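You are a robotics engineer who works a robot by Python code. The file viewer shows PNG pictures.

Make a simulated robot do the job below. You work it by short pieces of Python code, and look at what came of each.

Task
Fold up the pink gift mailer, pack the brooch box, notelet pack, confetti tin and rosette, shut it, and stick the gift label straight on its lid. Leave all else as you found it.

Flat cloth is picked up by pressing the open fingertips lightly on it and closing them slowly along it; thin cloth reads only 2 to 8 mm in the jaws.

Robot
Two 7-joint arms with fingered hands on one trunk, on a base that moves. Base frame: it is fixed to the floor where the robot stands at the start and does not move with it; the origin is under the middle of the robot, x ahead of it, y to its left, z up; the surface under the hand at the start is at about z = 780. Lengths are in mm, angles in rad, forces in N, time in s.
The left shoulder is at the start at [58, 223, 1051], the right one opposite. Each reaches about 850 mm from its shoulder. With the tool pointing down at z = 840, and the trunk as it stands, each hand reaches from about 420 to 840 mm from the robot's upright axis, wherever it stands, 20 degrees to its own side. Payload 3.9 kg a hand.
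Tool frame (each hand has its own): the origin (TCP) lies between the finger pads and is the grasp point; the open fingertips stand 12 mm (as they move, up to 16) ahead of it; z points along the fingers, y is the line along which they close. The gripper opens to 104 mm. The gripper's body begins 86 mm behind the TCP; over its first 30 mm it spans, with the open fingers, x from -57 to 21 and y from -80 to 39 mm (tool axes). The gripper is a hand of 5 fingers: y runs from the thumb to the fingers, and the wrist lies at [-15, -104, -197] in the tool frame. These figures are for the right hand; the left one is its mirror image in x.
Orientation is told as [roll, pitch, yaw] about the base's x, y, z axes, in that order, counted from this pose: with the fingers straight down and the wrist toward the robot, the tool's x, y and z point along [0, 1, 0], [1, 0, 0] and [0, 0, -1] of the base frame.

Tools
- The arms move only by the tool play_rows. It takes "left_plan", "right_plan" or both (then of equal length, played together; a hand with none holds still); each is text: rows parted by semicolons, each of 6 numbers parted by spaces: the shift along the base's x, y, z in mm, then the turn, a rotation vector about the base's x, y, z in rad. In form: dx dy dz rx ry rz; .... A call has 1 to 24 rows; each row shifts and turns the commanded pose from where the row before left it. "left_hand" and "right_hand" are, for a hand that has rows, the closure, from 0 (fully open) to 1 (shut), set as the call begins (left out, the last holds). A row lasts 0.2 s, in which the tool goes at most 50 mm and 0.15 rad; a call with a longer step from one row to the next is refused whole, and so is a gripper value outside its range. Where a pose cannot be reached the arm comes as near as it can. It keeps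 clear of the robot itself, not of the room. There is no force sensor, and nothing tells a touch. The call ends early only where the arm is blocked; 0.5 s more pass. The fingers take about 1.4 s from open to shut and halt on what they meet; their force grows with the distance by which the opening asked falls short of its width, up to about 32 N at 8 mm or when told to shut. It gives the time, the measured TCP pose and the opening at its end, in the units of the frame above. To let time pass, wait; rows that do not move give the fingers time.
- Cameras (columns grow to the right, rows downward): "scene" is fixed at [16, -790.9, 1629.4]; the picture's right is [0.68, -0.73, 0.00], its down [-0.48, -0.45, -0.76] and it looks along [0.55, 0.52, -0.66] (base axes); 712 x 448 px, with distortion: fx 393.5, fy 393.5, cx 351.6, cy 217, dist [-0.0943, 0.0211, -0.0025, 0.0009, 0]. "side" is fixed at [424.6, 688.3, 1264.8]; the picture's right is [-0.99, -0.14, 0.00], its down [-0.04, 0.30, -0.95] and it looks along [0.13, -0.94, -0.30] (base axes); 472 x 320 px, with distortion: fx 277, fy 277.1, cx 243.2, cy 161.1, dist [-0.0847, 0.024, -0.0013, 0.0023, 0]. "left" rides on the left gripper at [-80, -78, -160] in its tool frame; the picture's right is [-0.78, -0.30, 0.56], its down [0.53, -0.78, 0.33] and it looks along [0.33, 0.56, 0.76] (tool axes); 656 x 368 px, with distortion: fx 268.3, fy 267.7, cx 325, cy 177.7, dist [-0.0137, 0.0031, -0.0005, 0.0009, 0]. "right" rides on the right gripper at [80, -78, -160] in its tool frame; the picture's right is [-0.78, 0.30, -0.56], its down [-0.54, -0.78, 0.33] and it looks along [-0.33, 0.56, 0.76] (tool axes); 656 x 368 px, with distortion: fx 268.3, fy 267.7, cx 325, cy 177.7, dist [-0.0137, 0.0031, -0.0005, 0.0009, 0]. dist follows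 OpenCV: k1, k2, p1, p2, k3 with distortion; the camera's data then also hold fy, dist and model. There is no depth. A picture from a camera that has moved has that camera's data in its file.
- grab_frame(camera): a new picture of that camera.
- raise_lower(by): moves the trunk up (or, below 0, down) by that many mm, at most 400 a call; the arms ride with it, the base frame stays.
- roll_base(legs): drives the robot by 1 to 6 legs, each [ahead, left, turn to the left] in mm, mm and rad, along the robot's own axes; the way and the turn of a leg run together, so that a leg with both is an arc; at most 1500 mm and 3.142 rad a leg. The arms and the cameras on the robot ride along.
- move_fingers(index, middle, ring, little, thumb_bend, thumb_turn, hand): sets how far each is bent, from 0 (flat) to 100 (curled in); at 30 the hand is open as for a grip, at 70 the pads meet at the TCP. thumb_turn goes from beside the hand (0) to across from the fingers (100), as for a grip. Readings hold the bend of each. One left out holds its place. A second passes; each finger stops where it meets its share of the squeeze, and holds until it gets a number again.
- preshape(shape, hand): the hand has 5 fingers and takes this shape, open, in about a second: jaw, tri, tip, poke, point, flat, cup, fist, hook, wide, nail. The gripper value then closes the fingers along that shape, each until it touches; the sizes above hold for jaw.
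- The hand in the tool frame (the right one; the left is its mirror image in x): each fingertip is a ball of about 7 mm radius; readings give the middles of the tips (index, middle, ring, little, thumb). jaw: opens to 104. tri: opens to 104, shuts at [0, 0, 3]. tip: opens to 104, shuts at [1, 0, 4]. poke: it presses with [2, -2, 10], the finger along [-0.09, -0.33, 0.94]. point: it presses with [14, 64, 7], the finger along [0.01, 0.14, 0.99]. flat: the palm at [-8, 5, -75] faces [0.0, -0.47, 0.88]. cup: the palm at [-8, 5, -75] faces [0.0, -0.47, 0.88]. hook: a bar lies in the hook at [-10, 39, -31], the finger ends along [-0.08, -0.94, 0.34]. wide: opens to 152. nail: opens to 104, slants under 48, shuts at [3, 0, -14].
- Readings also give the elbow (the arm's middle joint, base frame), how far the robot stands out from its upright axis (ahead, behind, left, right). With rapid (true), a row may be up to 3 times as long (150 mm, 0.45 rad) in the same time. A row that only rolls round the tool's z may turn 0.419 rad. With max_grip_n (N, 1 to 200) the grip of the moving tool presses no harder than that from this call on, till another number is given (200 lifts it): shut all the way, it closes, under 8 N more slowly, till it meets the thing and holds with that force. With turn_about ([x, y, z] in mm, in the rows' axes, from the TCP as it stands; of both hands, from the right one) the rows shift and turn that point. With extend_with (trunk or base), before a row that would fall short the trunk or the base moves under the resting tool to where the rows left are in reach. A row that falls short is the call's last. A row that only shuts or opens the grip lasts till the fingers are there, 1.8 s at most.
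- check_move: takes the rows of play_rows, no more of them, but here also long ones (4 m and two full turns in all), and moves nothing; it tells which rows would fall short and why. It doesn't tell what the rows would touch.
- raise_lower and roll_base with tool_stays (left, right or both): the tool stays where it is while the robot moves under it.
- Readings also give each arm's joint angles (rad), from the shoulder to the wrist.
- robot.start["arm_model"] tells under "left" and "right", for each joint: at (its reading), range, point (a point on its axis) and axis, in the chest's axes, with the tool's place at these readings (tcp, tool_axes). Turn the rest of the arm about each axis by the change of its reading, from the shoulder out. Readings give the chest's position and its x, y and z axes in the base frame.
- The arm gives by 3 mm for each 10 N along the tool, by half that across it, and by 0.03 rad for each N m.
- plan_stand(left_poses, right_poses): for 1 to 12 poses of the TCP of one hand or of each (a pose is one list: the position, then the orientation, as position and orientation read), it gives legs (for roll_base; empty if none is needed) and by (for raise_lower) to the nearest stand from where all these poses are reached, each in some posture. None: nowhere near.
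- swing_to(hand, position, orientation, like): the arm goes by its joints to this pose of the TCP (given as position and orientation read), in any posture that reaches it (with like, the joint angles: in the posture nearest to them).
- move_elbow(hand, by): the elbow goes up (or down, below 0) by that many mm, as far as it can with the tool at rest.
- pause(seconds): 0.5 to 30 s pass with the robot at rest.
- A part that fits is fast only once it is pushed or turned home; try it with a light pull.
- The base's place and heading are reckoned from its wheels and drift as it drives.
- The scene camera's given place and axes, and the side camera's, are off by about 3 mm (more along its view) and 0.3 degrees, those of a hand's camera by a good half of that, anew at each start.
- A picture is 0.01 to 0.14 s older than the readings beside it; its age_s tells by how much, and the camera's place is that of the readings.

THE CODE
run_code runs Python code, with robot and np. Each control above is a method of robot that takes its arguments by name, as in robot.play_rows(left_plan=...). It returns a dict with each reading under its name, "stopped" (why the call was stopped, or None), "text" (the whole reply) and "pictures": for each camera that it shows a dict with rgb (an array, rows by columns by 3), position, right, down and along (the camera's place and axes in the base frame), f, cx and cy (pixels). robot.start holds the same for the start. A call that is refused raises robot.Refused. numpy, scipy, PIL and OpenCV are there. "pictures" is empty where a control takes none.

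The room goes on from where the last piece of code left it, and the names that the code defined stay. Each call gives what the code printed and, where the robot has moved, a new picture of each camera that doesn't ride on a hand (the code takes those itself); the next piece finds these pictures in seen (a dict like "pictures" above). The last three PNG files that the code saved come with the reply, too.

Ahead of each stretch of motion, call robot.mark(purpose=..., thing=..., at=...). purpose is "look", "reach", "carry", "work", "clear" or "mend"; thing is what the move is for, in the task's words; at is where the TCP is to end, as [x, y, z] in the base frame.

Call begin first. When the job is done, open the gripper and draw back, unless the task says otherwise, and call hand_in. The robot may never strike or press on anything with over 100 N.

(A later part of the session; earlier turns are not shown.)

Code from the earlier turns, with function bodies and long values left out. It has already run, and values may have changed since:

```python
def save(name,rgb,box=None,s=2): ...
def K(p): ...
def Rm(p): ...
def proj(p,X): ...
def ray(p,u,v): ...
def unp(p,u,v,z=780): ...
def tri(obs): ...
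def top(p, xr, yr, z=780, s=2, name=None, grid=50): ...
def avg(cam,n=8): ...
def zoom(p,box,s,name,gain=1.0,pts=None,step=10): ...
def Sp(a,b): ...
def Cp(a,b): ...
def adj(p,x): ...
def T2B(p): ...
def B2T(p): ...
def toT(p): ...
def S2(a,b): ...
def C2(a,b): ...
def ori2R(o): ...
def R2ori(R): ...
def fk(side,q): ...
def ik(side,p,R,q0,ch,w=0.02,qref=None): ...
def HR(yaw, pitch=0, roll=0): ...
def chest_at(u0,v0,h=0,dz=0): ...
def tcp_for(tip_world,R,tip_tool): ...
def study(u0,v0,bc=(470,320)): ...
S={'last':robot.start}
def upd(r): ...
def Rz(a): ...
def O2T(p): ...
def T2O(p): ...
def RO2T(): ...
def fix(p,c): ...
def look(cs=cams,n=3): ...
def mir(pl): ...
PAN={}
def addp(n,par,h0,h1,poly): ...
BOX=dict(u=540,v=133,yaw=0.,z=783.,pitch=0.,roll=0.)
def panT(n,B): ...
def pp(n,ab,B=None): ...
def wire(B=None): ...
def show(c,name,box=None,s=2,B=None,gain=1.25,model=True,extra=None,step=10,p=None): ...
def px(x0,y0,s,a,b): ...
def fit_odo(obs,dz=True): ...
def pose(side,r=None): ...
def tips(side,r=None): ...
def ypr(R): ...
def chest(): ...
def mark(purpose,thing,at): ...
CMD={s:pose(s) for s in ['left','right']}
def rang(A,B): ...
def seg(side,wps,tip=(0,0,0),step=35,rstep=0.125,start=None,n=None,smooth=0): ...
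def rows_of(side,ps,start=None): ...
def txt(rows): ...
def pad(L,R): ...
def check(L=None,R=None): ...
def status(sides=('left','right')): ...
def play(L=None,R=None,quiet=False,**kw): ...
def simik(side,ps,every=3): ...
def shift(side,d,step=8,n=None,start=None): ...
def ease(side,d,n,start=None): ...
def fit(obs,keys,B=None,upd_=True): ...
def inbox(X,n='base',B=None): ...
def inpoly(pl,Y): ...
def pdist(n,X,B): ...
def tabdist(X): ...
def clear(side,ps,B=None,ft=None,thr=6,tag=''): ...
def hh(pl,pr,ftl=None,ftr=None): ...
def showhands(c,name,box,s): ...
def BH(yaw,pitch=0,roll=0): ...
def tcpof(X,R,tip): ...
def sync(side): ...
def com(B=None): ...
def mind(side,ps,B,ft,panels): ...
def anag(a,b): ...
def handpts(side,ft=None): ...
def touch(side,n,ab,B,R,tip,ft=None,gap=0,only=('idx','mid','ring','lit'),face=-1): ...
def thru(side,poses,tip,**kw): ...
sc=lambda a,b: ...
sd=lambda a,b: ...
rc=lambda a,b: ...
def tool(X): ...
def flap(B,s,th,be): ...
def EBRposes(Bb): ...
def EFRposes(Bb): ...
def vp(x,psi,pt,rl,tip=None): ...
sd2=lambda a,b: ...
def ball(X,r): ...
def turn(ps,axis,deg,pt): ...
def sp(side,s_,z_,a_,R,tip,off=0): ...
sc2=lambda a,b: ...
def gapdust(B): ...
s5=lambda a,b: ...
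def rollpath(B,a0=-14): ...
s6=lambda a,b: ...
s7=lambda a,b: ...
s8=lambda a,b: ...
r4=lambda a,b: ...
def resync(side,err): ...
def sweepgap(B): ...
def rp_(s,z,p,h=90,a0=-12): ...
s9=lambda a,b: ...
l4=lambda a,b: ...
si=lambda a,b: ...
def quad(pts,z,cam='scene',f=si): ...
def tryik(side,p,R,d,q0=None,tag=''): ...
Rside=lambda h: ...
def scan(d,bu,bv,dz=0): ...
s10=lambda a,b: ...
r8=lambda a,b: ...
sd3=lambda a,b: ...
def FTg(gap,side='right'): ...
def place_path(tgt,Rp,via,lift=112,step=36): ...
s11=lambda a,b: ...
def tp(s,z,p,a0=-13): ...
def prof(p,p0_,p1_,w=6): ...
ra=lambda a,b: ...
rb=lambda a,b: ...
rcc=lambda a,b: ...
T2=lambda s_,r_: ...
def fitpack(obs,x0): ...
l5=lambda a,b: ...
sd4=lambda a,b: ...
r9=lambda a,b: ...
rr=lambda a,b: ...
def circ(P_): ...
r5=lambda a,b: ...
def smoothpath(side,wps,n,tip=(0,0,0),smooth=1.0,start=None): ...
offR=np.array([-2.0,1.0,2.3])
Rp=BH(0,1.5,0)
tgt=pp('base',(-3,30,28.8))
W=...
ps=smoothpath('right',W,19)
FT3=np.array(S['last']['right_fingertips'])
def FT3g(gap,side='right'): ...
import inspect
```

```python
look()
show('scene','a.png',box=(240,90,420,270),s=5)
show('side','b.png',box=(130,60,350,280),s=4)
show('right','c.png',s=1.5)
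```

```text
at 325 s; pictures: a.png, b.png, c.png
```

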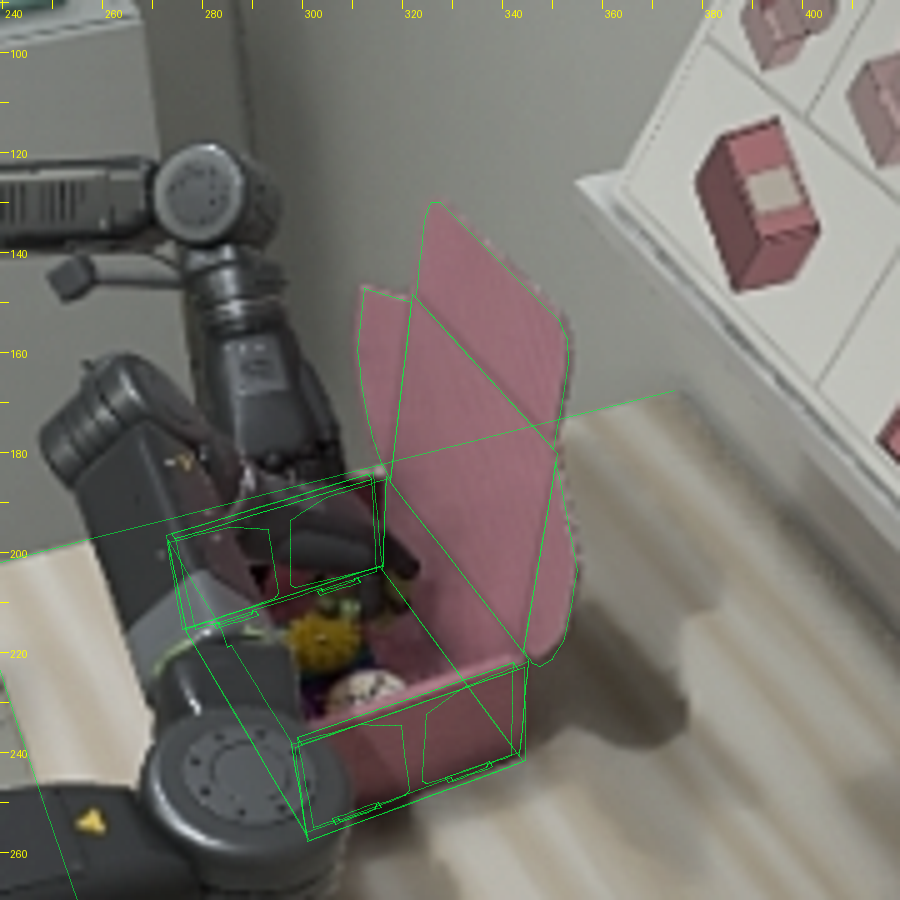

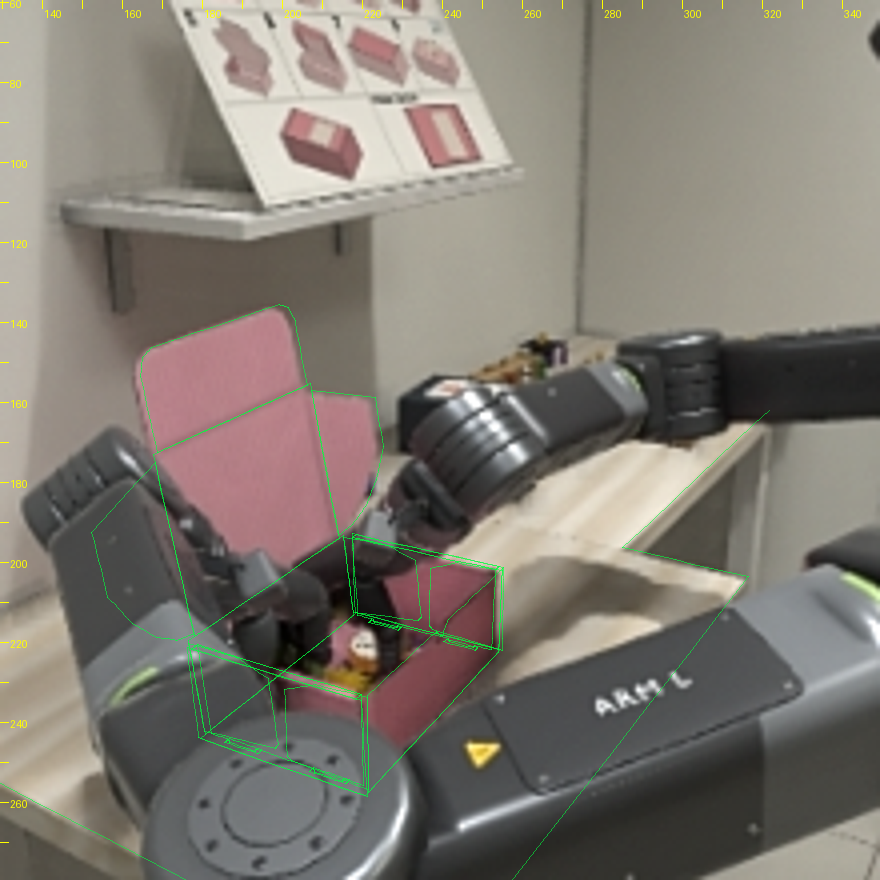

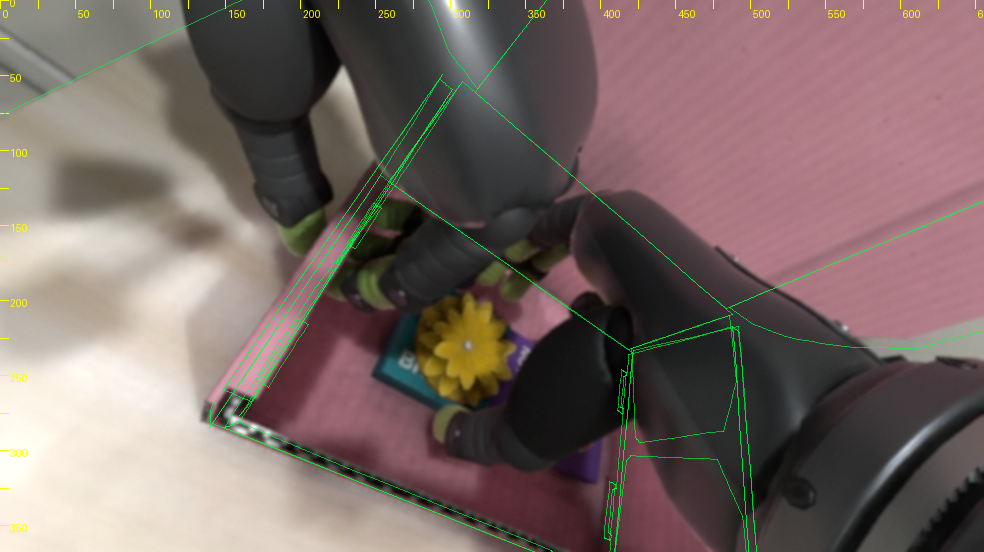

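```python
show('scene','a.png',box=(345,20,505,200),s=5.5,model=False)
show('side','b.png',box=(160,30,270,120),s=8,model=False)
print(CMD, offR)
```

```text
{'left': (array([556.41884755, 293.33365836, 828.30102481]), array([[ 0.9961529 , -0.08738361, -0.00659636],
       [-0.08762655, -0.99411956, -0.06362307],
       [-0.00099795,  0.06395632, -0.9979522 ]])), 'right': (array([572.36648844, 215.32648249, 812.        ]), array([[-6.80152907e-02,  9.97342397e-01,  2.61163298e-02],
       [ 9.97684279e-01,  6.79919835e-02,  1.78043275e-03],
       [-1.73472348e-18,  2.61769483e-02, -9.99657325e-01]]))} [-2.   1.   2.3]
at 325 s; pictures: a.png, b.png
```

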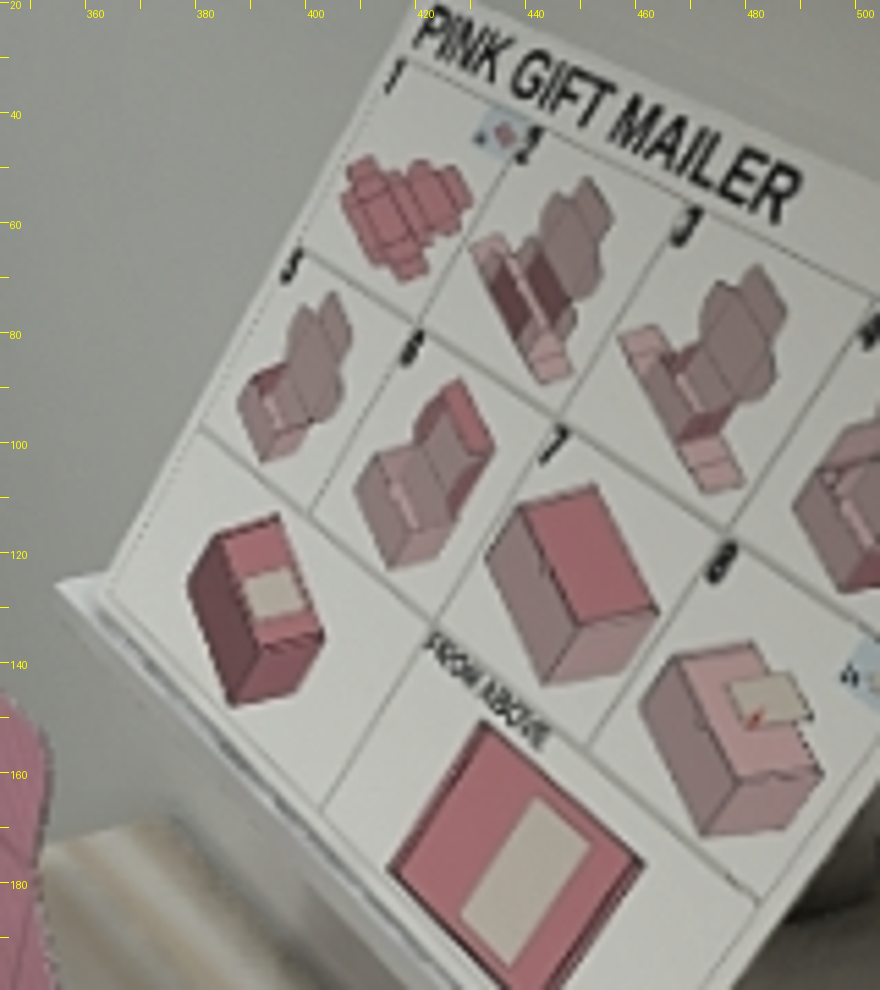

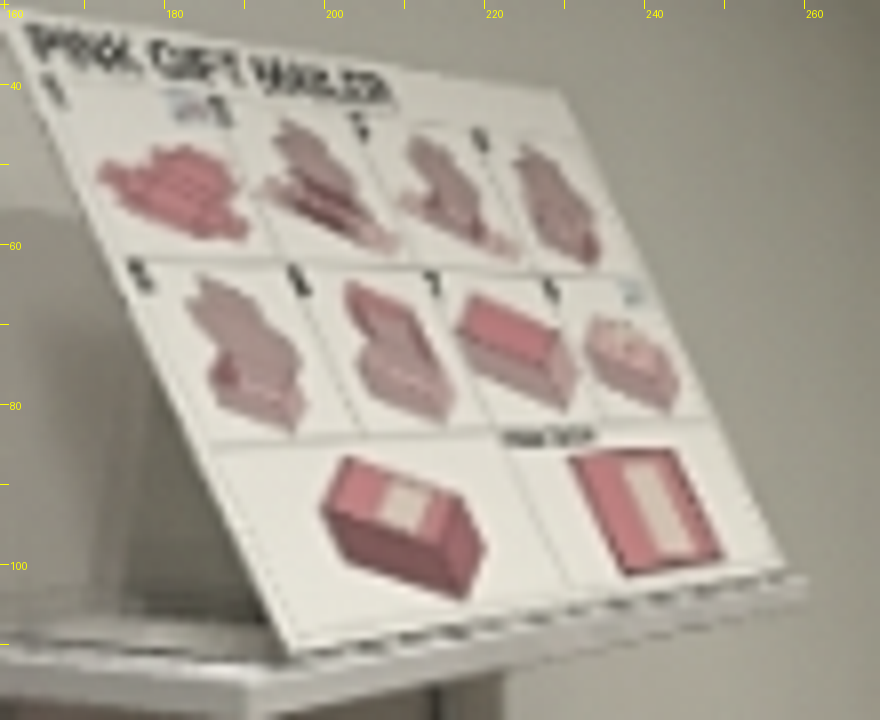

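```python
BOX['v']=188.5
def bx(a,b,z,B=None): return pp('base',(a,b,z),B)
def shelfd(side,ps,ft=None):
    H,r,nm=handpts(side,ft); X=H@ps[1].T+ps[0]
    lo=np.array([714,-339,1117.]); hi=np.array([926,138,1400.])
    d=np.linalg.norm(np.maximum(np.maximum(lo-X,X-hi),0),axis=1)-r; i=d.argmin(); return '%s %.0f'%(nm[i],d[i])
bT=12
print('tuck top',inbox(pp('tuck',(360,bT))),'crease',inbox(pp('tuck',(288,bT))))
tipP=(0,0,3.5)
Xg=pp('tuck',(288+58,bT))
pg=tcpof(Xg,BH(0,15),tipP)
print('pinch tcp',inbox(pg[0]))
p0=CMD['right'][0]; print(inbox(p0))
w1=[(bx(*inbox(p0)[:2],100),BH(0,1.5)),(bx(10,20,170),BH(0,8)),(bx(35,bT,265),BH(0,18)),(bx(72,bT,303),BH(0,22)),(bx(108,bT,303),BH(0,19)),(pg[0]+[1,0,12],BH(0,15))]
up=seg('right',w1,step=30,smooth=0.6)
for i,ps in enumerate(up):
    g=61
    clear('right',ps,ft=FT3g(g),thr=12,tag='%d %s sh:%s hh:%s'%(i,inbox(ps[0]).round(),shelfd('right',ps,FT3g(g)),hh(pose('left'),ps,None,FT3g(g))))
def tuckarc(n,tau1=115,lid0=None,p0=15,p1=82,r=58):
    out=[]
    for k in range(1,n+1):
        x=k/n; t=x-0.5*np.sin(2*np.pi*x)/(2*np.pi)
        B=dict(BOX); B['tuck']=tau1*t
        out.append((tcpof(pp('tuck',(288+r,bT),B),BH(0,p0+(p1-p0)*t),tipP),B))
    return out
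arc=tuckarc(14)
for ps,B in arc:
    clear('right',ps,B=B,ft=FT3g(2),thr=12,tag='%.0f %s sh:%s hh:%s'%(B['tuck'],inbox(ps[0]).round(),shelfd('right',ps,FT3g(2)),hh(pose('left'),ps,None,FT3g(2))))
simik('right',up+[pg]+[a for a,_ in arc])
check(R=up+[pg]+[a for a,_ in arc])
```

```text
tuck top [114.29847406  12.         285.32571659] crease [102.16723873  12.         214.35506682]
pinch tcp [111.03375609  12.         274.90660842]
[-2.6984022  27.07270795 29.        ]
0 [-3. 27. 58.] sh:wrist 215 hh:ringP-idxP 25 | front:thumbB 10i; lid:midP 12i
1 [-3. 27. 87.] sh:palm 204 hh:ringP-idxTIP 24 | 
2 [  0.  25. 115.] sh:palm 181 hh:palm-idxD 35 | 
3 [  5.  23. 144.] sh:palm 158 hh:palm-idxTIP 43 | 
4 [ 11.  20. 172.] sh:palm 137 hh:palm-idxTIP 62 | 
5 [ 18.  17. 200.] sh:palm 119 hh:palm-thumbTIP 82 | 
6 [ 25.  15. 228.] sh:midP 97 hh:palm-thumbTIP 102 | 
7 [ 33.  13. 255.] sh:midP 78 hh:palm-thumbTIP 123 | 
8 [ 48.  12. 279.] sh:midP 63 hh:palm-thumbTIP 141 | 
9 [ 69.  12. 297.] sh:midP 56 hh:wrist-thumbB 145 | 
10 [ 95.  12. 302.] sh:palm 40 hh:wrist-thumbB 148 | 
11 [112.  12. 287.] sh:palm 22 hh:wrist-thumbB 146 | 
4 [107.  12. 275.] sh:palm 28 hh:wrist-cam 141 | tuck:thumbTIP -1i
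9 [101.  12. 276.] sh:palm 35 hh:wrist-cam 138 | tuck:thumbTIP -1i
16 [ 95.  12. 275.] sh:palm 45 hh:wrist-cam 135 | tuck:thumbTIP -0i
24 [ 86.  12. 274.] sh:palm 58 hh:wrist-cam 132 | tuck:thumbTIP -0i
34 [ 76.  12. 270.] sh:midP 65 hh:wrist-cam 129 | tuck:thumbTIP -0i
45 [ 66.  12. 264.] sh:midP 73 hh:cam-cam 121 | tuck:thumbTIP -0i
58 [ 57.  12. 256.] sh:midP 85 hh:cam-cam 105 | tuck:thumbTIP -0i
70 [ 49.  12. 245.] sh:midP 97 hh:cam-cam 93 | tuck:thumbTIP -0i
81 [ 44.  12. 235.] sh:midP 108 hh:cam-cam 87 | tuck:thumbTIP -0i
91 [ 42.  12. 224.] sh:midP 118 hh:cam-cam 86 | tuck:thumbTIP -1i
99 [ 41.  12. 216.] sh:midP 126 hh:palm-thumbB 77 | tuck:thumbTIP -1i
106 [ 41.  12. 209.] sh:midP 132 hh:palm-thumbB 70 | tuck:thumbTIP -1i
111 [ 42.  12. 204.] sh:midP 136 hh:palm-thumbB 65 | tuck:thumbTIP -1i
115 [ 43.  12. 200.] sh:midP 140 hh:palm-thumbB 61 | tuck:thumbTIP -1i
0 [ 1.56 -0.01 -1.43  1.56  0.72 -1.62  1.42] 0.0 elbow [ 439. -107.  999.] wrist [ 464.  193. 1035.]
3 [ 1.7  -0.01 -1.34  1.58  0.78 -1.7   1.37] 0.0 elbow [ 443. -107. 1045.] wrist [ 459.  188. 1113.]
6 [ 1.83 -0.   -1.28  1.56  0.77 -1.72  1.32] 0.0 elbow [ 441. -110. 1090.] wrist [ 453.  180. 1177.]
9 [ 1.94 -0.02 -1.26  1.41  0.72 -1.62  1.21] 0.0 elbow [ 435. -104. 1124.] wrist [ 477.  179. 1225.]
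12 [ 1.92 -0.09 -1.25  1.15  0.78 -1.52  1.07] 0.0 elbow [ 434.  -83. 1117.] wrist [ 536.  183. 1221.]
15 [ 1.89 -0.02 -1.3   1.38  0.64 -1.54  1.22] 0.0 elbow [ 438. -104. 1108.] wrist [ 496.  180. 1195.]
18 [ 1.84  0.05 -1.45  1.69  0.32 -1.61  1.46] 0.0 elbow [ 442. -125. 1090.] wrist [ 435.  176. 1126.]
21 [ 1.77  0.04 -1.71  1.83 -0.14 -1.74  1.69] 0.0 elbow [ 444. -123. 1061.] wrist [ 398.  173. 1017.]
24 [ 1.71 -0.01 -1.91  1.75 -0.45 -1.83  1.83] 0.0 elbow [ 443. -109. 1038.] wrist [402. 174. 936.]
26 [ 1.68 -0.03 -1.98  1.69 -0.55 -1.86  1.88] 0.0 elbow [ 442. -102. 1027.] wrist [410. 174. 907.]
every row is in reach
right fingertips at the last pose, as now bent (base frame): [[668.0, -46.0, 1022.0], [662.0, -62.0, 1022.0], [594.0, -56.0, 987.0], [585.0, -66.0, 986.0], [654.0, -50.0, 946.0]]
at 325 s; pictures: scene, side
```

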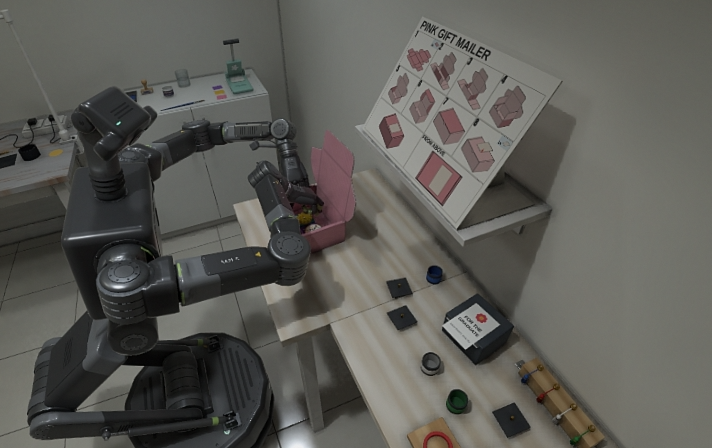

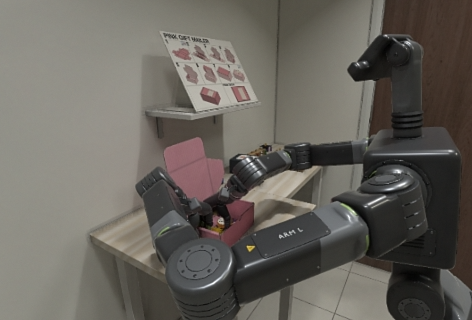

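```python
bT=18
Xg=pp('tuck',(288+58,bT)); pg=tcpof(Xg,BH(0,15),tipP)
a0=inbox(CMD['right'][0])
w1=[(bx(a0[0]+1,a0[1],100),BH(0,1.5)),(bx(10,22,170),BH(0,8)),(bx(35,bT,265),BH(0,18)),(bx(70,bT,304),BH(0,22)),(bx(106,bT,302),BH(0,19)),(pg[0]-offR,BH(0,15))]
up=seg('right',w1,step=30,smooth=0.6)
up=[(CMD['right'][0]+[0,0,10],CMD['right'][1])]+up
for i,ps in enumerate(up): clear('right',ps,ft=FT3g(61),thr=14,tag='%d %s sh:%s'%(i,inbox(ps[0]).round(),shelfd('right',ps,FT3g(61))))
mark('reach','tuck flap of the pink gift mailer',up[-1][0])
play(R=up)
look()
show('scene','a.png',box=(240,70,420,270),s=4.5)
show('side','b.png',box=(130,60,350,280),s=4)
show('right','c.png',s=1.5)
```

```text
0 [-3. 27. 39.] sh:wrist 222 | front:thumbB 4i; back:midP 9i; lid:midP 12i
1 [-2. 27. 59.] sh:wrist 215 | front:thumbB 11i; back:midP 13i; lid:midP 11i
2 [-2. 27. 89.] sh:palm 202 | 
3 [  1.  26. 118.] sh:palm 178 | 
4 [  6.  24. 148.] sh:palm 155 | 
5 [ 12.  22. 177.] sh:palm 134 | 
6 [ 20.  20. 206.] sh:palm 116 | 
7 [ 27.  19. 235.] sh:midP 95 | 
8 [ 37.  18. 263.] sh:midP 77 | 
9 [ 54.  18. 287.] sh:midP 66 | 
10 [ 77.  18. 302.] sh:midP 60 | 
11 [102.  18. 297.] sh:palm 37 | 
12 [113.  17. 273.] sh:palm 25 | tuck:ringP 6i
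left tcp [556.8 295.4 832.8] [-95.    4.2   0.1] err [0.4 2.1 4.5] [-0.6 -0.1  0.1] q [ 1.42  0.92 -1.18  1.56  2.   -1.35 -1.1 ] gap 2.0 bend [70.0, 70.0, 71.0, 72.0, 67.0, 100.0]
   tips [[550.1, 286.4, 829.6], [569.1, 286.4, 828.8], [584.0, 288.3, 834.1], [598.9, 291.0, 845.6], [557.4, 305.2, 830.0]]
right tcp [ 686.   212.9 1057.3] [ 3.8 15.1  0.1] err [-2.4 -0.1  1.7] [ 0.1 -0.1 -0.1] q [ 2.06 -0.08 -1.46  1.13  0.99 -1.41  1.17] gap 60.6 bend [47.0, 47.0, 95.0, 96.0, 47.0, 100.0]
   tips [[723.3, 224.8, 1064.2], [723.7, 208.0, 1063.1], [666.4, 186.4, 1108.5], [664.0, 175.7, 1114.4], [649.9, 210.2, 1044.7]]
at 328 s; pictures: scene, side, a.png, b.png, c.png
```

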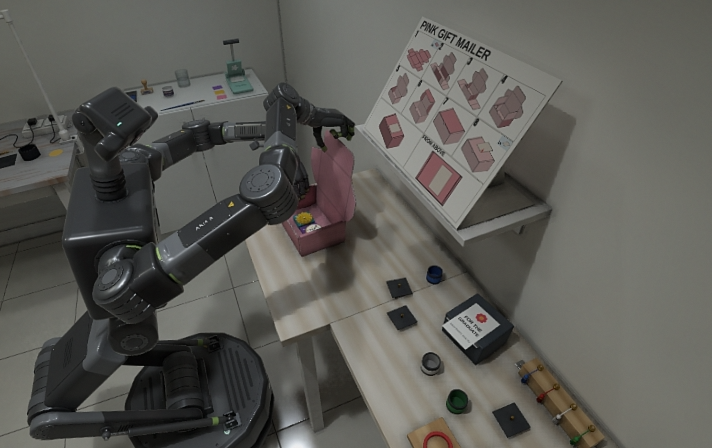

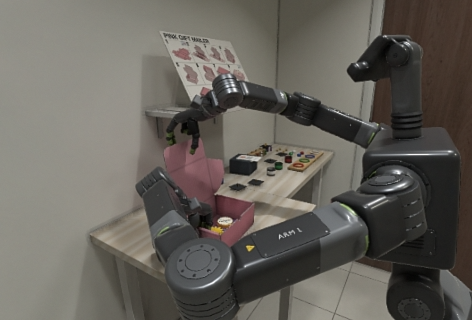

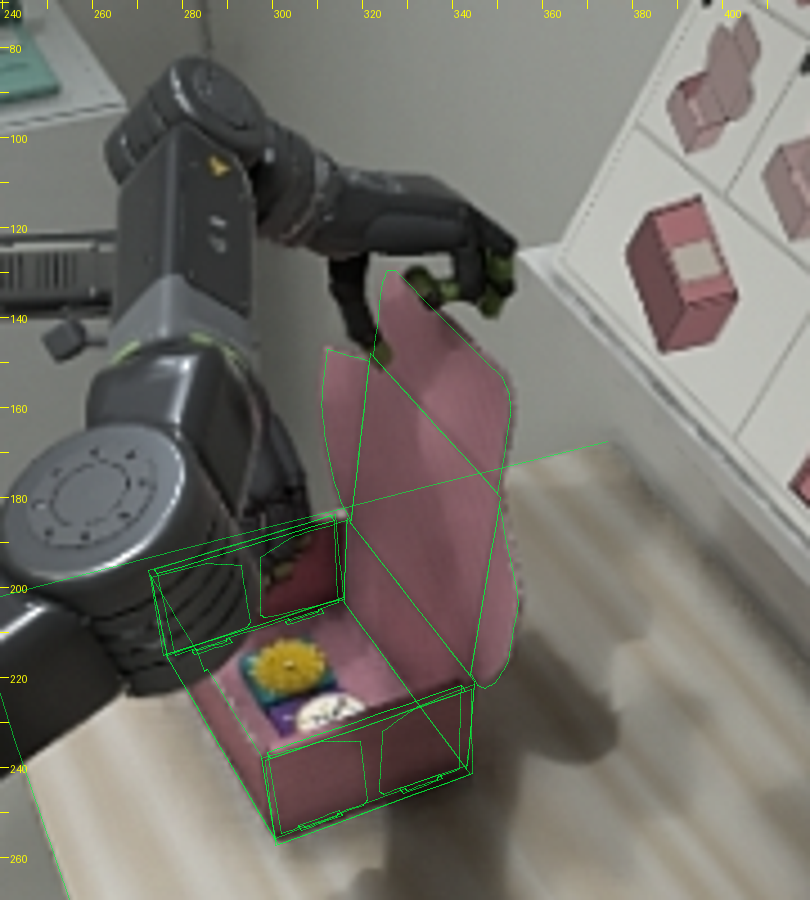

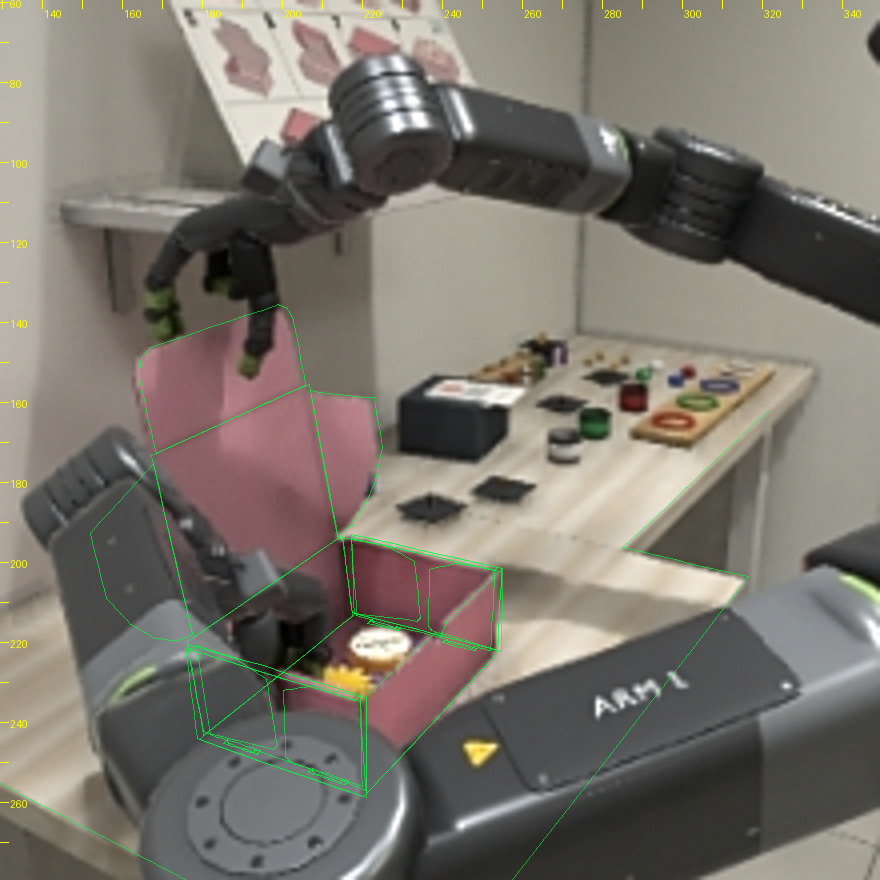

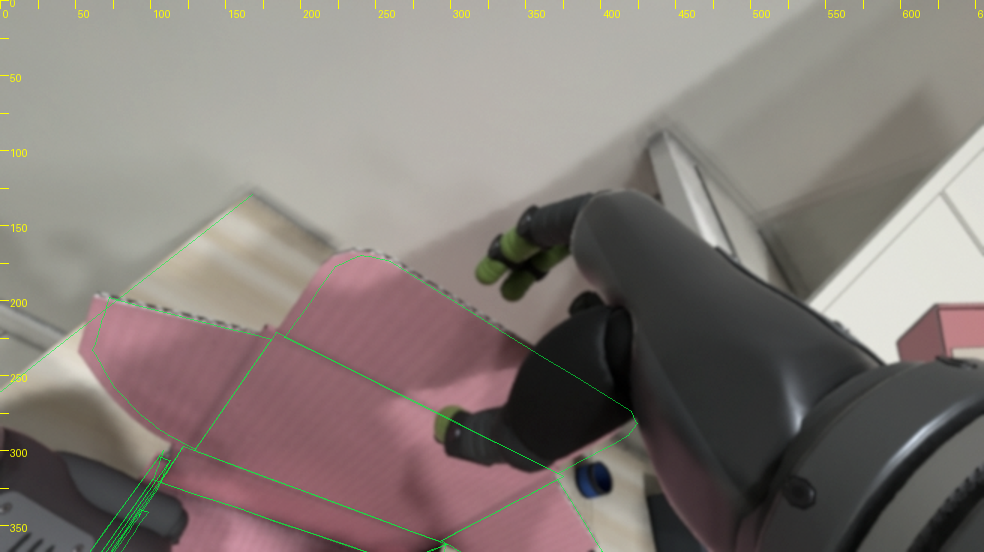

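```python
mark('work','tuck flap of the pink gift mailer',arc[-1][0][0])
play(R=[CMD['right']],right_hand=1.0,max_grip_n=15)
arc=tuckarc(14,tau1=115)
A=[(p-offR,R) for (p,R),B in arc]
play(R=A[:7])
BOX['tuck']=arc[6][1]['tuck']
look()
show('scene','a.png',box=(240,70,420,270),s=4.5)
show('side','b.png',box=(130,60,350,280),s=4)
show('right','c.png',s=1.5)
```

```text
left tcp [557.1 295.4 832.8] [-94.8   4.1   0.1] err [0.7 2.  4.5] [-0.5 -0.1  0.2] q [ 1.42  0.92 -1.18  1.56  2.   -1.34 -1.1 ] gap 1.7 bend [70.0, 70.0, 71.0, 72.0, 67.0, 100.0]
   tips [[549.4, 286.6, 829.2], [569.4, 286.4, 828.8], [584.3, 288.3, 834.1], [599.3, 291.0, 845.6], [557.8, 305.2, 830.0]]
right tcp [ 686.5  214.4 1058. ] [ 3.6 14.8 -0.1] err [-2.   1.4  2.4] [-0.1  0.2 -0.3] q [ 2.06 -0.08 -1.46  1.13  1.   -1.41  1.17] gap 0.1 bend [70.0, 71.0, 97.0, 98.0, 68.0, 100.0]
   tips [[689.3, 224.4, 1054.9], [691.7, 206.5, 1056.6], [666.3, 188.2, 1112.9], [664.4, 177.1, 1117.5], [678.1, 213.8, 1053.0]]
left tcp [557.  294.6 832.8] [-94.7   4.1   0.1] err [0.6 1.3 4.5] [-0.5 -0.1  0.4] q [ 1.41  0.91 -1.17  1.56  2.   -1.35 -1.09] gap 1.7 bend [70.0, 70.0, 71.0, 72.0, 67.0, 100.0]
   tips [[548.6, 287.0, 829.8], [569.3, 285.7, 828.8], [584.2, 287.7, 834.1], [598.8, 288.8, 845.4], [557.8, 306.1, 830.3]]
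right tcp [ 631.6  210.5 1043.1] [ 3.3 48.9  0.6] err [-2.5  1.2  6.8] [ 0.4 -0.4 -0.2] q [ 2.07  0.02 -1.74  1.75  0.38 -1.6   1.78] gap 0.1 bend [70.0, 71.0, 100.0, 100.0, 69.0, 100.0]
   tips [[637.0, 218.7, 1043.3], [638.1, 203.0, 1043.7], [581.1, 181.3, 1082.5], [577.2, 169.5, 1085.3], [627.0, 211.2, 1035.6]]
at 333 s; pictures: scene, side, a.png, b.png, c.png
```

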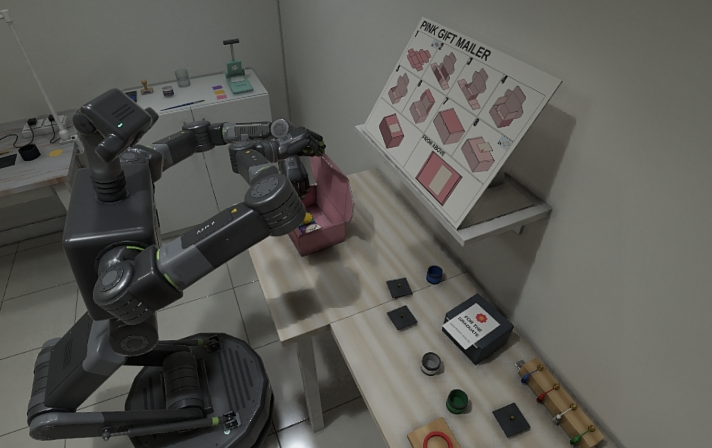

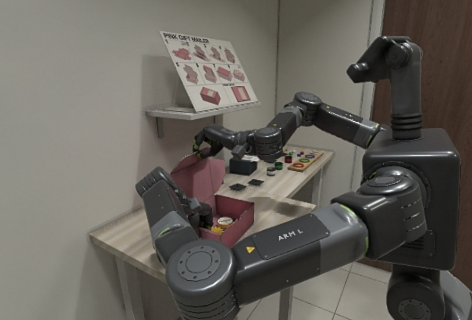

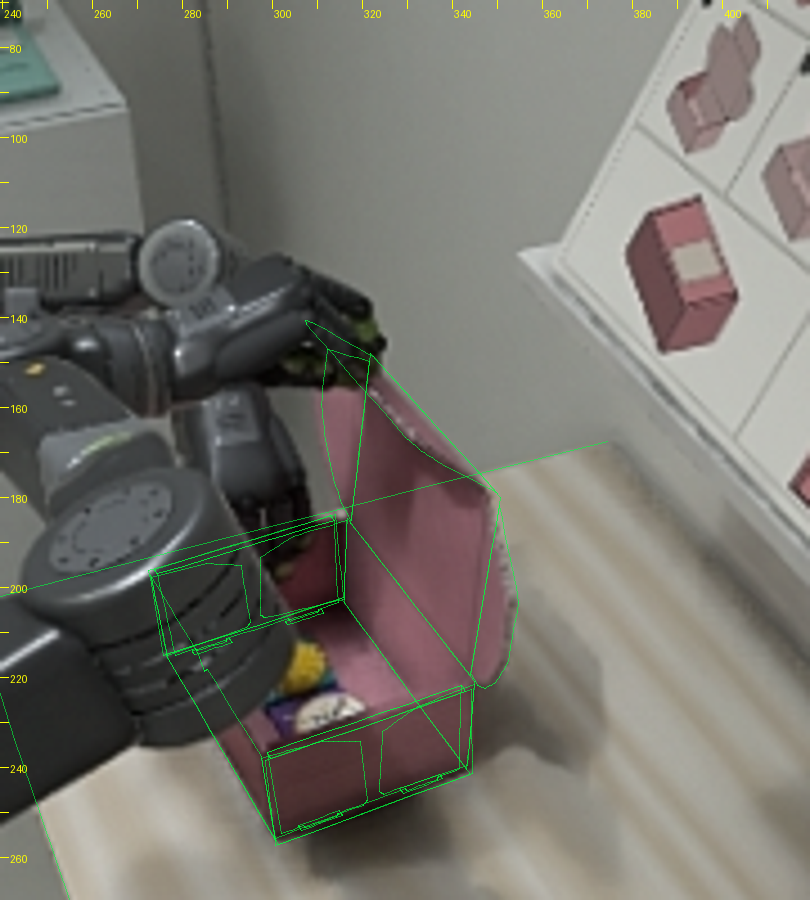

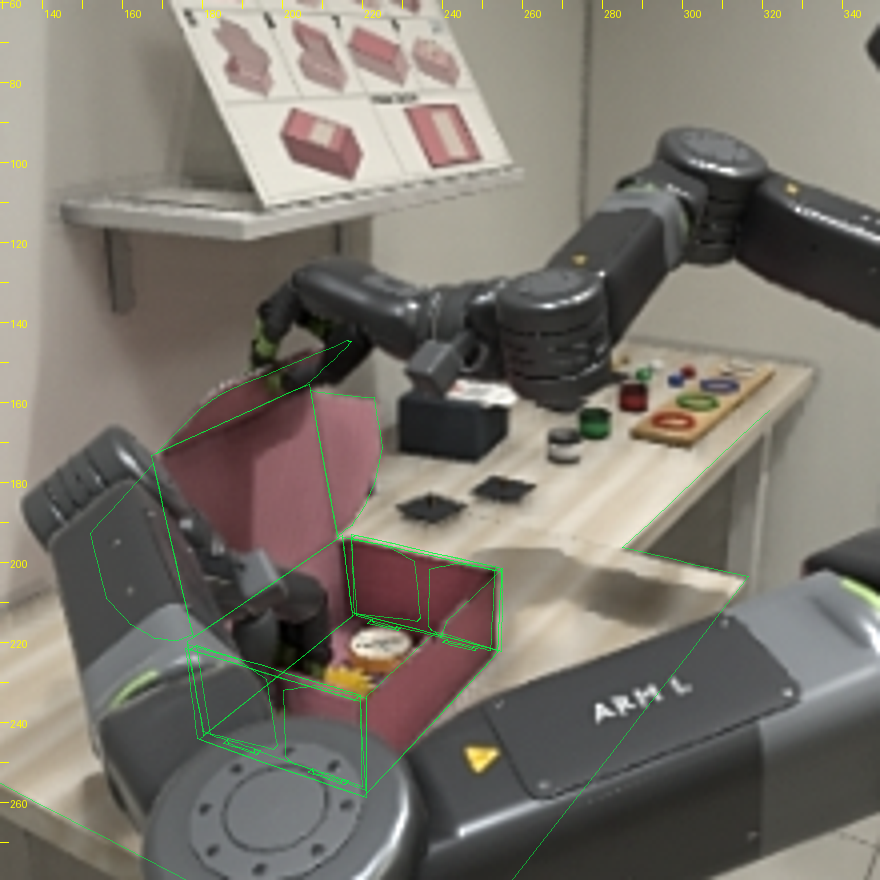

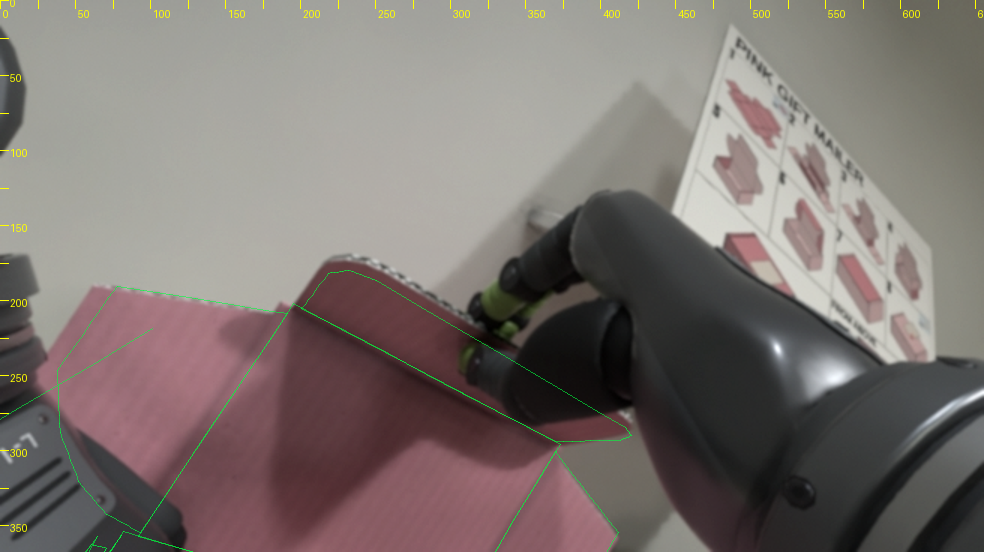

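```python
show('right','a.png',box=(170,100,310,220),s=7,gain=1.8)
show('side','b.png',box=(160,120,240,200),s=11,gain=1.5)
print(inbox(np.array(tips('right')),'tuck').round(1))
```

```text
[[348.7  26.   -7.1]
 [348.8  10.3  -7.4]
 [418.1  -7.5   3. ]
 [423.5 -19.    4.1]
 [351.2  19.3   5.7]]
at 333 s; pictures: a.png, b.png
```

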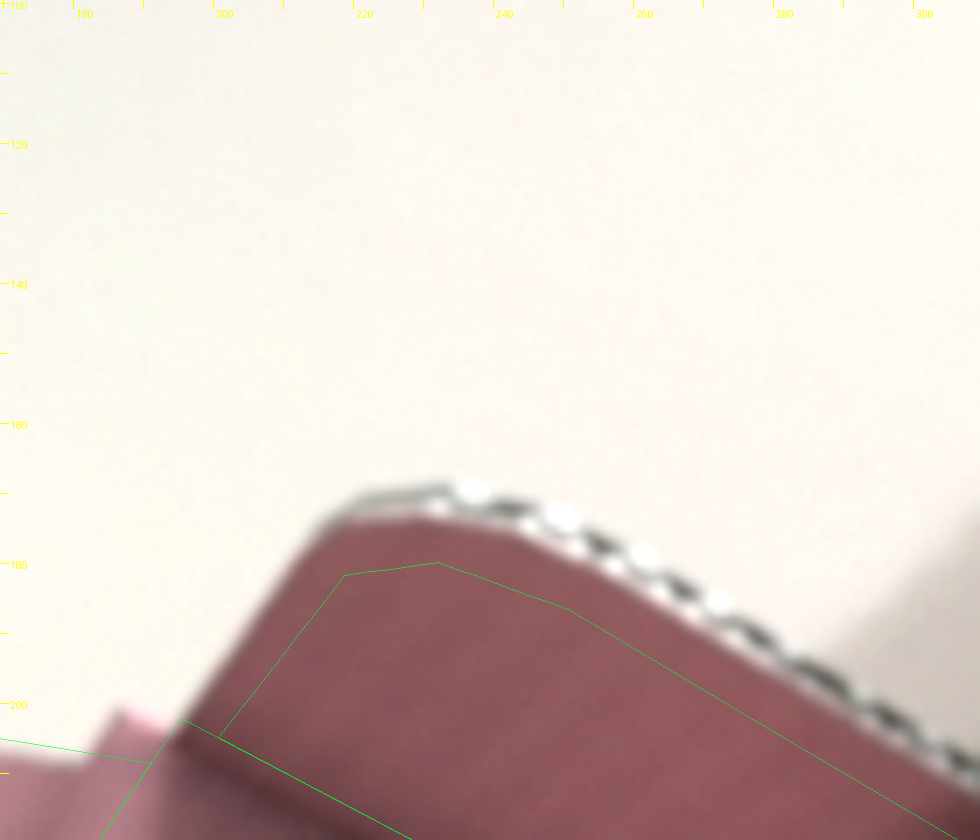

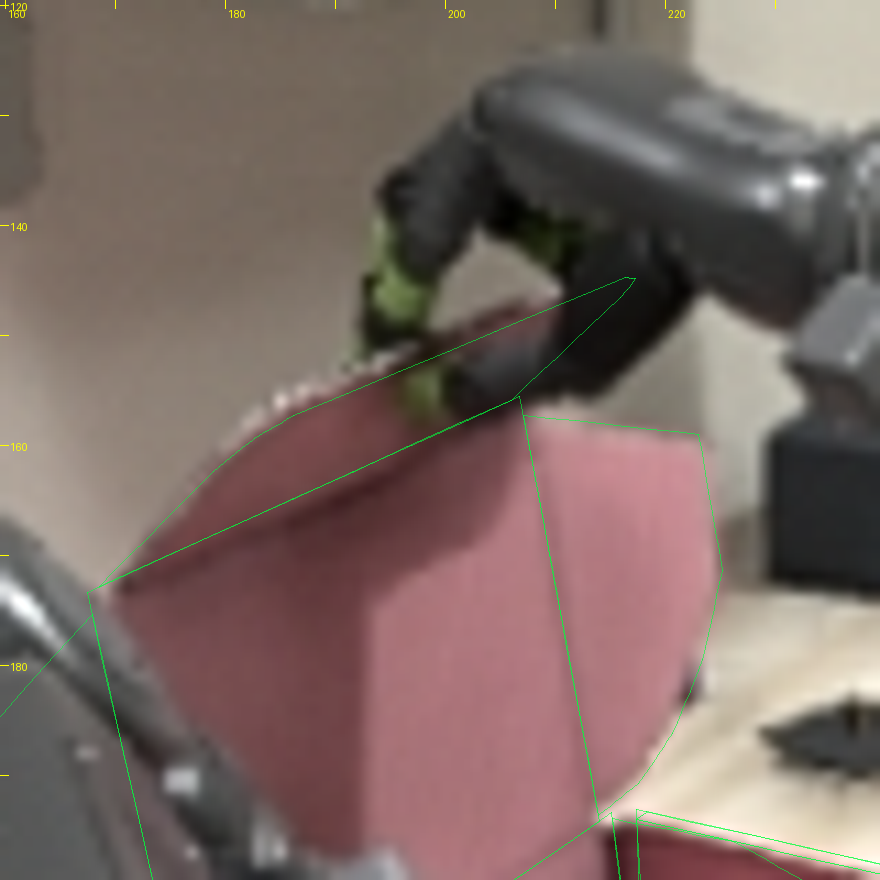

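```python
arc=tuckarc(14,tau1=118,p1=84)
A=[(p-offR+[1.5,0,0],R) for (p,R),B in arc]
ps,B=arc[-1]; clear('right',ps,B=B,ft=FT3g(2),thr=25,tag=hh(pose('left'),ps,None,FT3g(2)))
mark('work','tuck flap of the pink gift mailer',A[-1][0])
play(R=A[7:])
BOX['tuck']=115
look()
show('scene','a.png',box=(240,70,420,270),s=4.5)
show('side','b.png',box=(130,90,310,270),s=5)
show('right','c.png',s=1.5)
```

```text
palm-thumbB 53 | tuck:thumbTIP -1i
left tcp [556.8 294.6 832.7] [-94.9   4.1   0.1] err [0.4 1.2 4.4] [-0.5 -0.1  0.2] q [ 1.4   0.91 -1.17  1.55  2.   -1.35 -1.1 ] gap 2.3 bend [70.0, 70.0, 71.0, 72.0, 67.0, 100.0]
   tips [[550.2, 286.6, 830.3], [567.4, 286.6, 829.1], [583.9, 286.9, 834.3], [598.1, 290.0, 846.7], [557.7, 306.0, 830.2]]
right tcp [621.  209.1 985. ] [ 2.  85.   1.9] err [-1.7  0.7  7.8] [ 0.2 -1.   0. ] q [ 1.7  -0.07 -2.02  1.64 -0.56 -1.88  1.92] gap 0.1 bend [70.0, 71.0, 100.0, 100.0, 68.0, 100.0]
   tips [[624.8, 216.8, 987.1], [626.0, 201.5, 989.0], [557.4, 179.1, 986.2], [552.7, 167.2, 985.7], [622.9, 209.6, 974.7]]
at 335 s; pictures: scene, side, a.png, b.png, c.png
```

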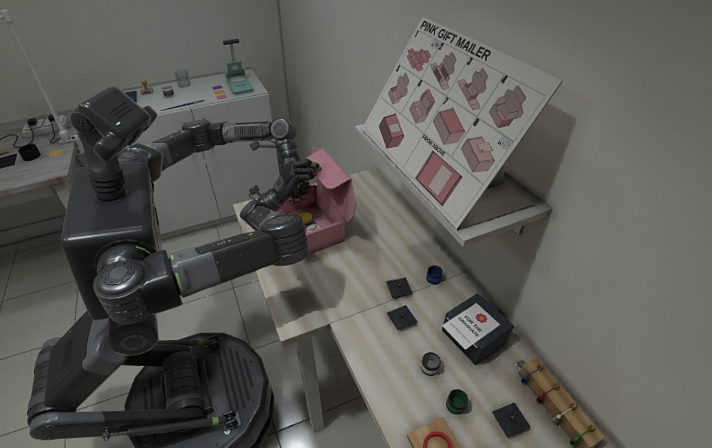

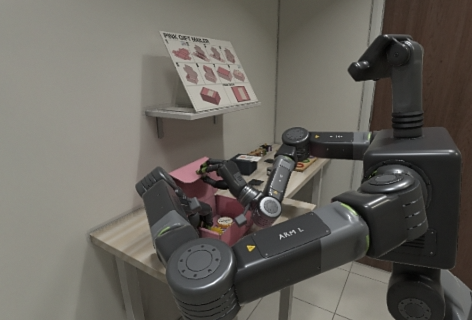

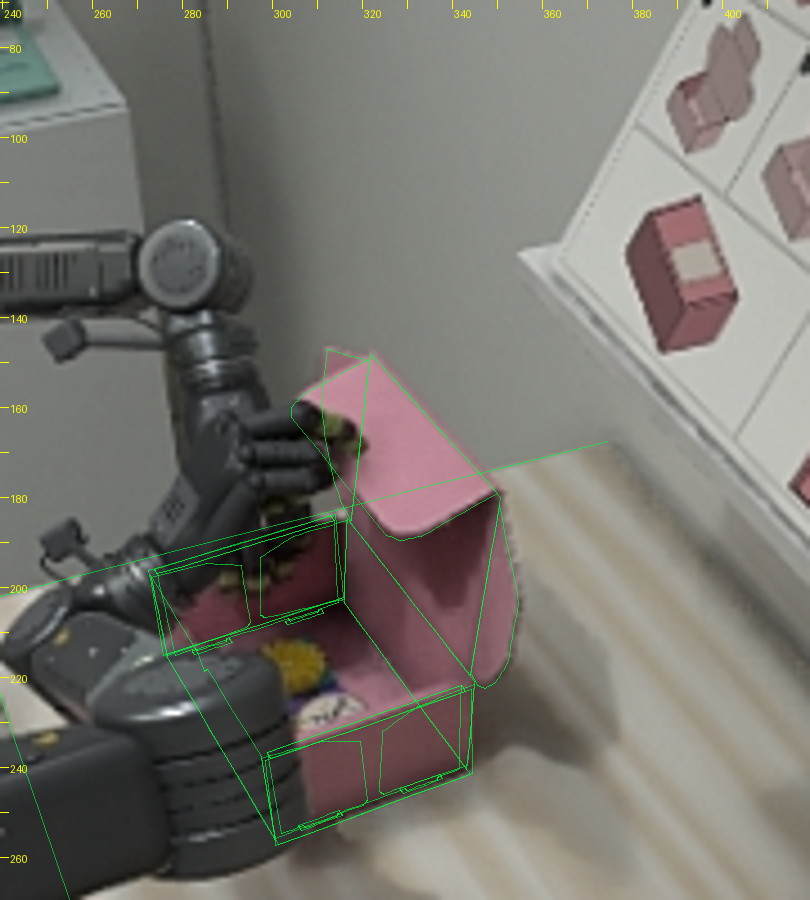

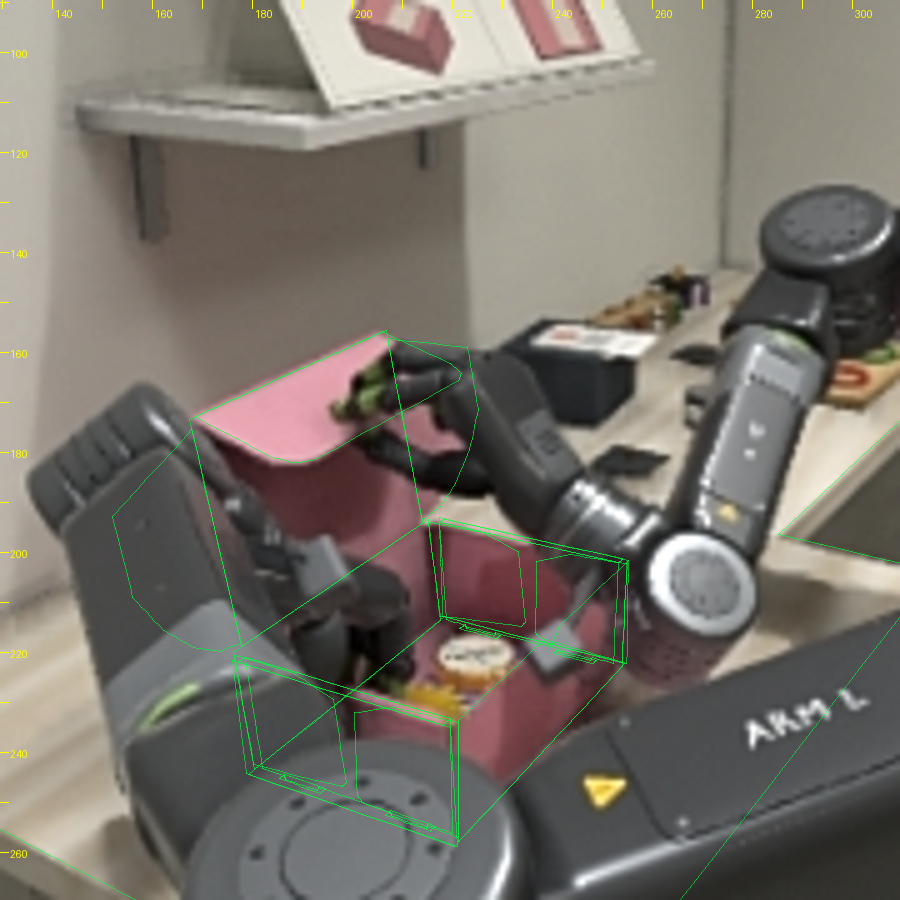

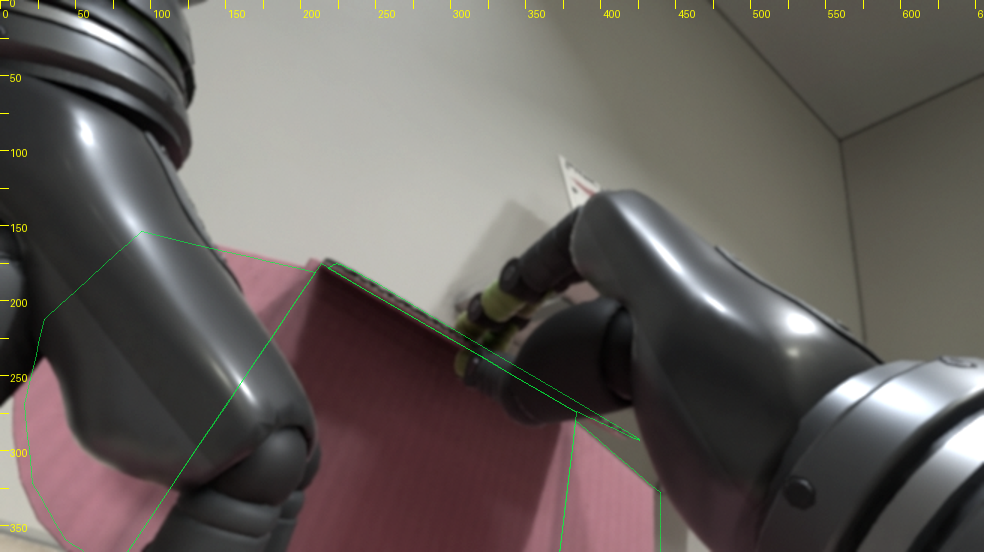

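```python
for side in ('right',):
    H,r,nm=handpts(side,FT3g(2,side))
    for k in sorted(set(nm),key=list(nm).index):
        I=[i for i,n in enumerate(nm) if n==k]; print(k,H[I[0]].round(),H[I[-1]].round(),r[I[0]])
am=robot.start['arm_model']; print([j['range'] for j in am['right']['joints']] if 'joints' in am['right'] else am['right'])
print(chest())
```

```text
idxP [ 14.  25. -67.] [ 11.  35. -20.] 10.0
idxD [ 11.  35. -20.] [ 9. 14. -1.] 9.0
idxTIP [8. 8. 4.] [8. 8. 4.] 7.0
midP [-11.  27. -64.] [ -9.  43. -17.] 10.0
midD [ -9.  43. -17.] [-9. 15. -0.] 9.0
midTIP [-8.  8.  4.] [-8.  8.  4.] 7.0
ringP [-31.  20. -68.] [-23.  -5. -25.] 10.0
ringD [-23.  -5. -25.] [-25.  -6. -53.] 9.0
ringTIP [-25.  -6. -60.] [-25.  -6. -60.] 7.0
litP [-50.  14. -72.] [-29. -14. -43.] 10.0
litD [-29. -14. -43.] [-35.  -9. -61.] 9.0
litTIP [-36.  -8. -66.] [-36.  -8. -66.] 7.0
palm [ 10.  17. -70.] [ -38.  -56. -110.] 14.0
thumbB [ 10. -38. -88.] [ 10. -31. -35.] 17.0
thumbD [ 10. -31. -35.] [  2. -13.  -5.] 11.0
thumbTIP [ 0. -9.  3.] [ 0. -9.  3.] 8.0
adapter [ -15.  -66. -122.] [ -15.  -71. -153.] 32.0
wrist [ -15. -104. -197.] [ -15. -104. -197.] 53.0
cam [  86.  -86. -172.] [  86.  -86. -172.] 26.0
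{'at': [0.42516, 1.16483, 0.51121, 2.1204, 1.2898, -1.83836, 0.33196], 'range': [[-1.15192, 2.96706], [-0.40143, 2.56563], [-2.56563, 2.56563], [0.03491, 2.51327], [-2.86234, 2.86234], [-2.00713, 2.00713], [-3.00197, 3.00197]], 'point': [[38.4, -151.4, 0.7], [38.3, -220.9, 0.9], [54.4, -311.3, -34.3], [103.9, -526.0, -100.9], [155.0, -513.0, -17.3], [244.1, -447.9, 156.2], [284.1, -448.0, 118.5]], 'axis': [[-0.0003, -1.0, 0.002], [-0.9104, -0.0005, -0.4138], [0.1631, -0.9195, -0.3577], [-0.7771, -0.3431, 0.5277], [0.4332, 0.3167, 0.8438], [0.2232, -0.9448, 0.24], [0.7276, -0.0023, -0.686]], 'slides': [False, False, False, False, False, False, False], 'tcp': [380.2, -433.5, -20.7], 'tool_axes': [[0.0003, 1.0, -0.003], [0.9857, 0.0002, 0.1683], [0.1683, -0.003, -0.9857]]}
(array([  76.25693518,   90.48454492, 1057.70102481]), array([[ 0.98614498, -0.00439111,  0.16603988],
       [ 0.0042164 ,  0.9999598 ,  0.0019898 ],
       [-0.166     , -0.0012    ,  0.9861    ]]))
at 335 s; pictures: none, as the robot has not moved
```

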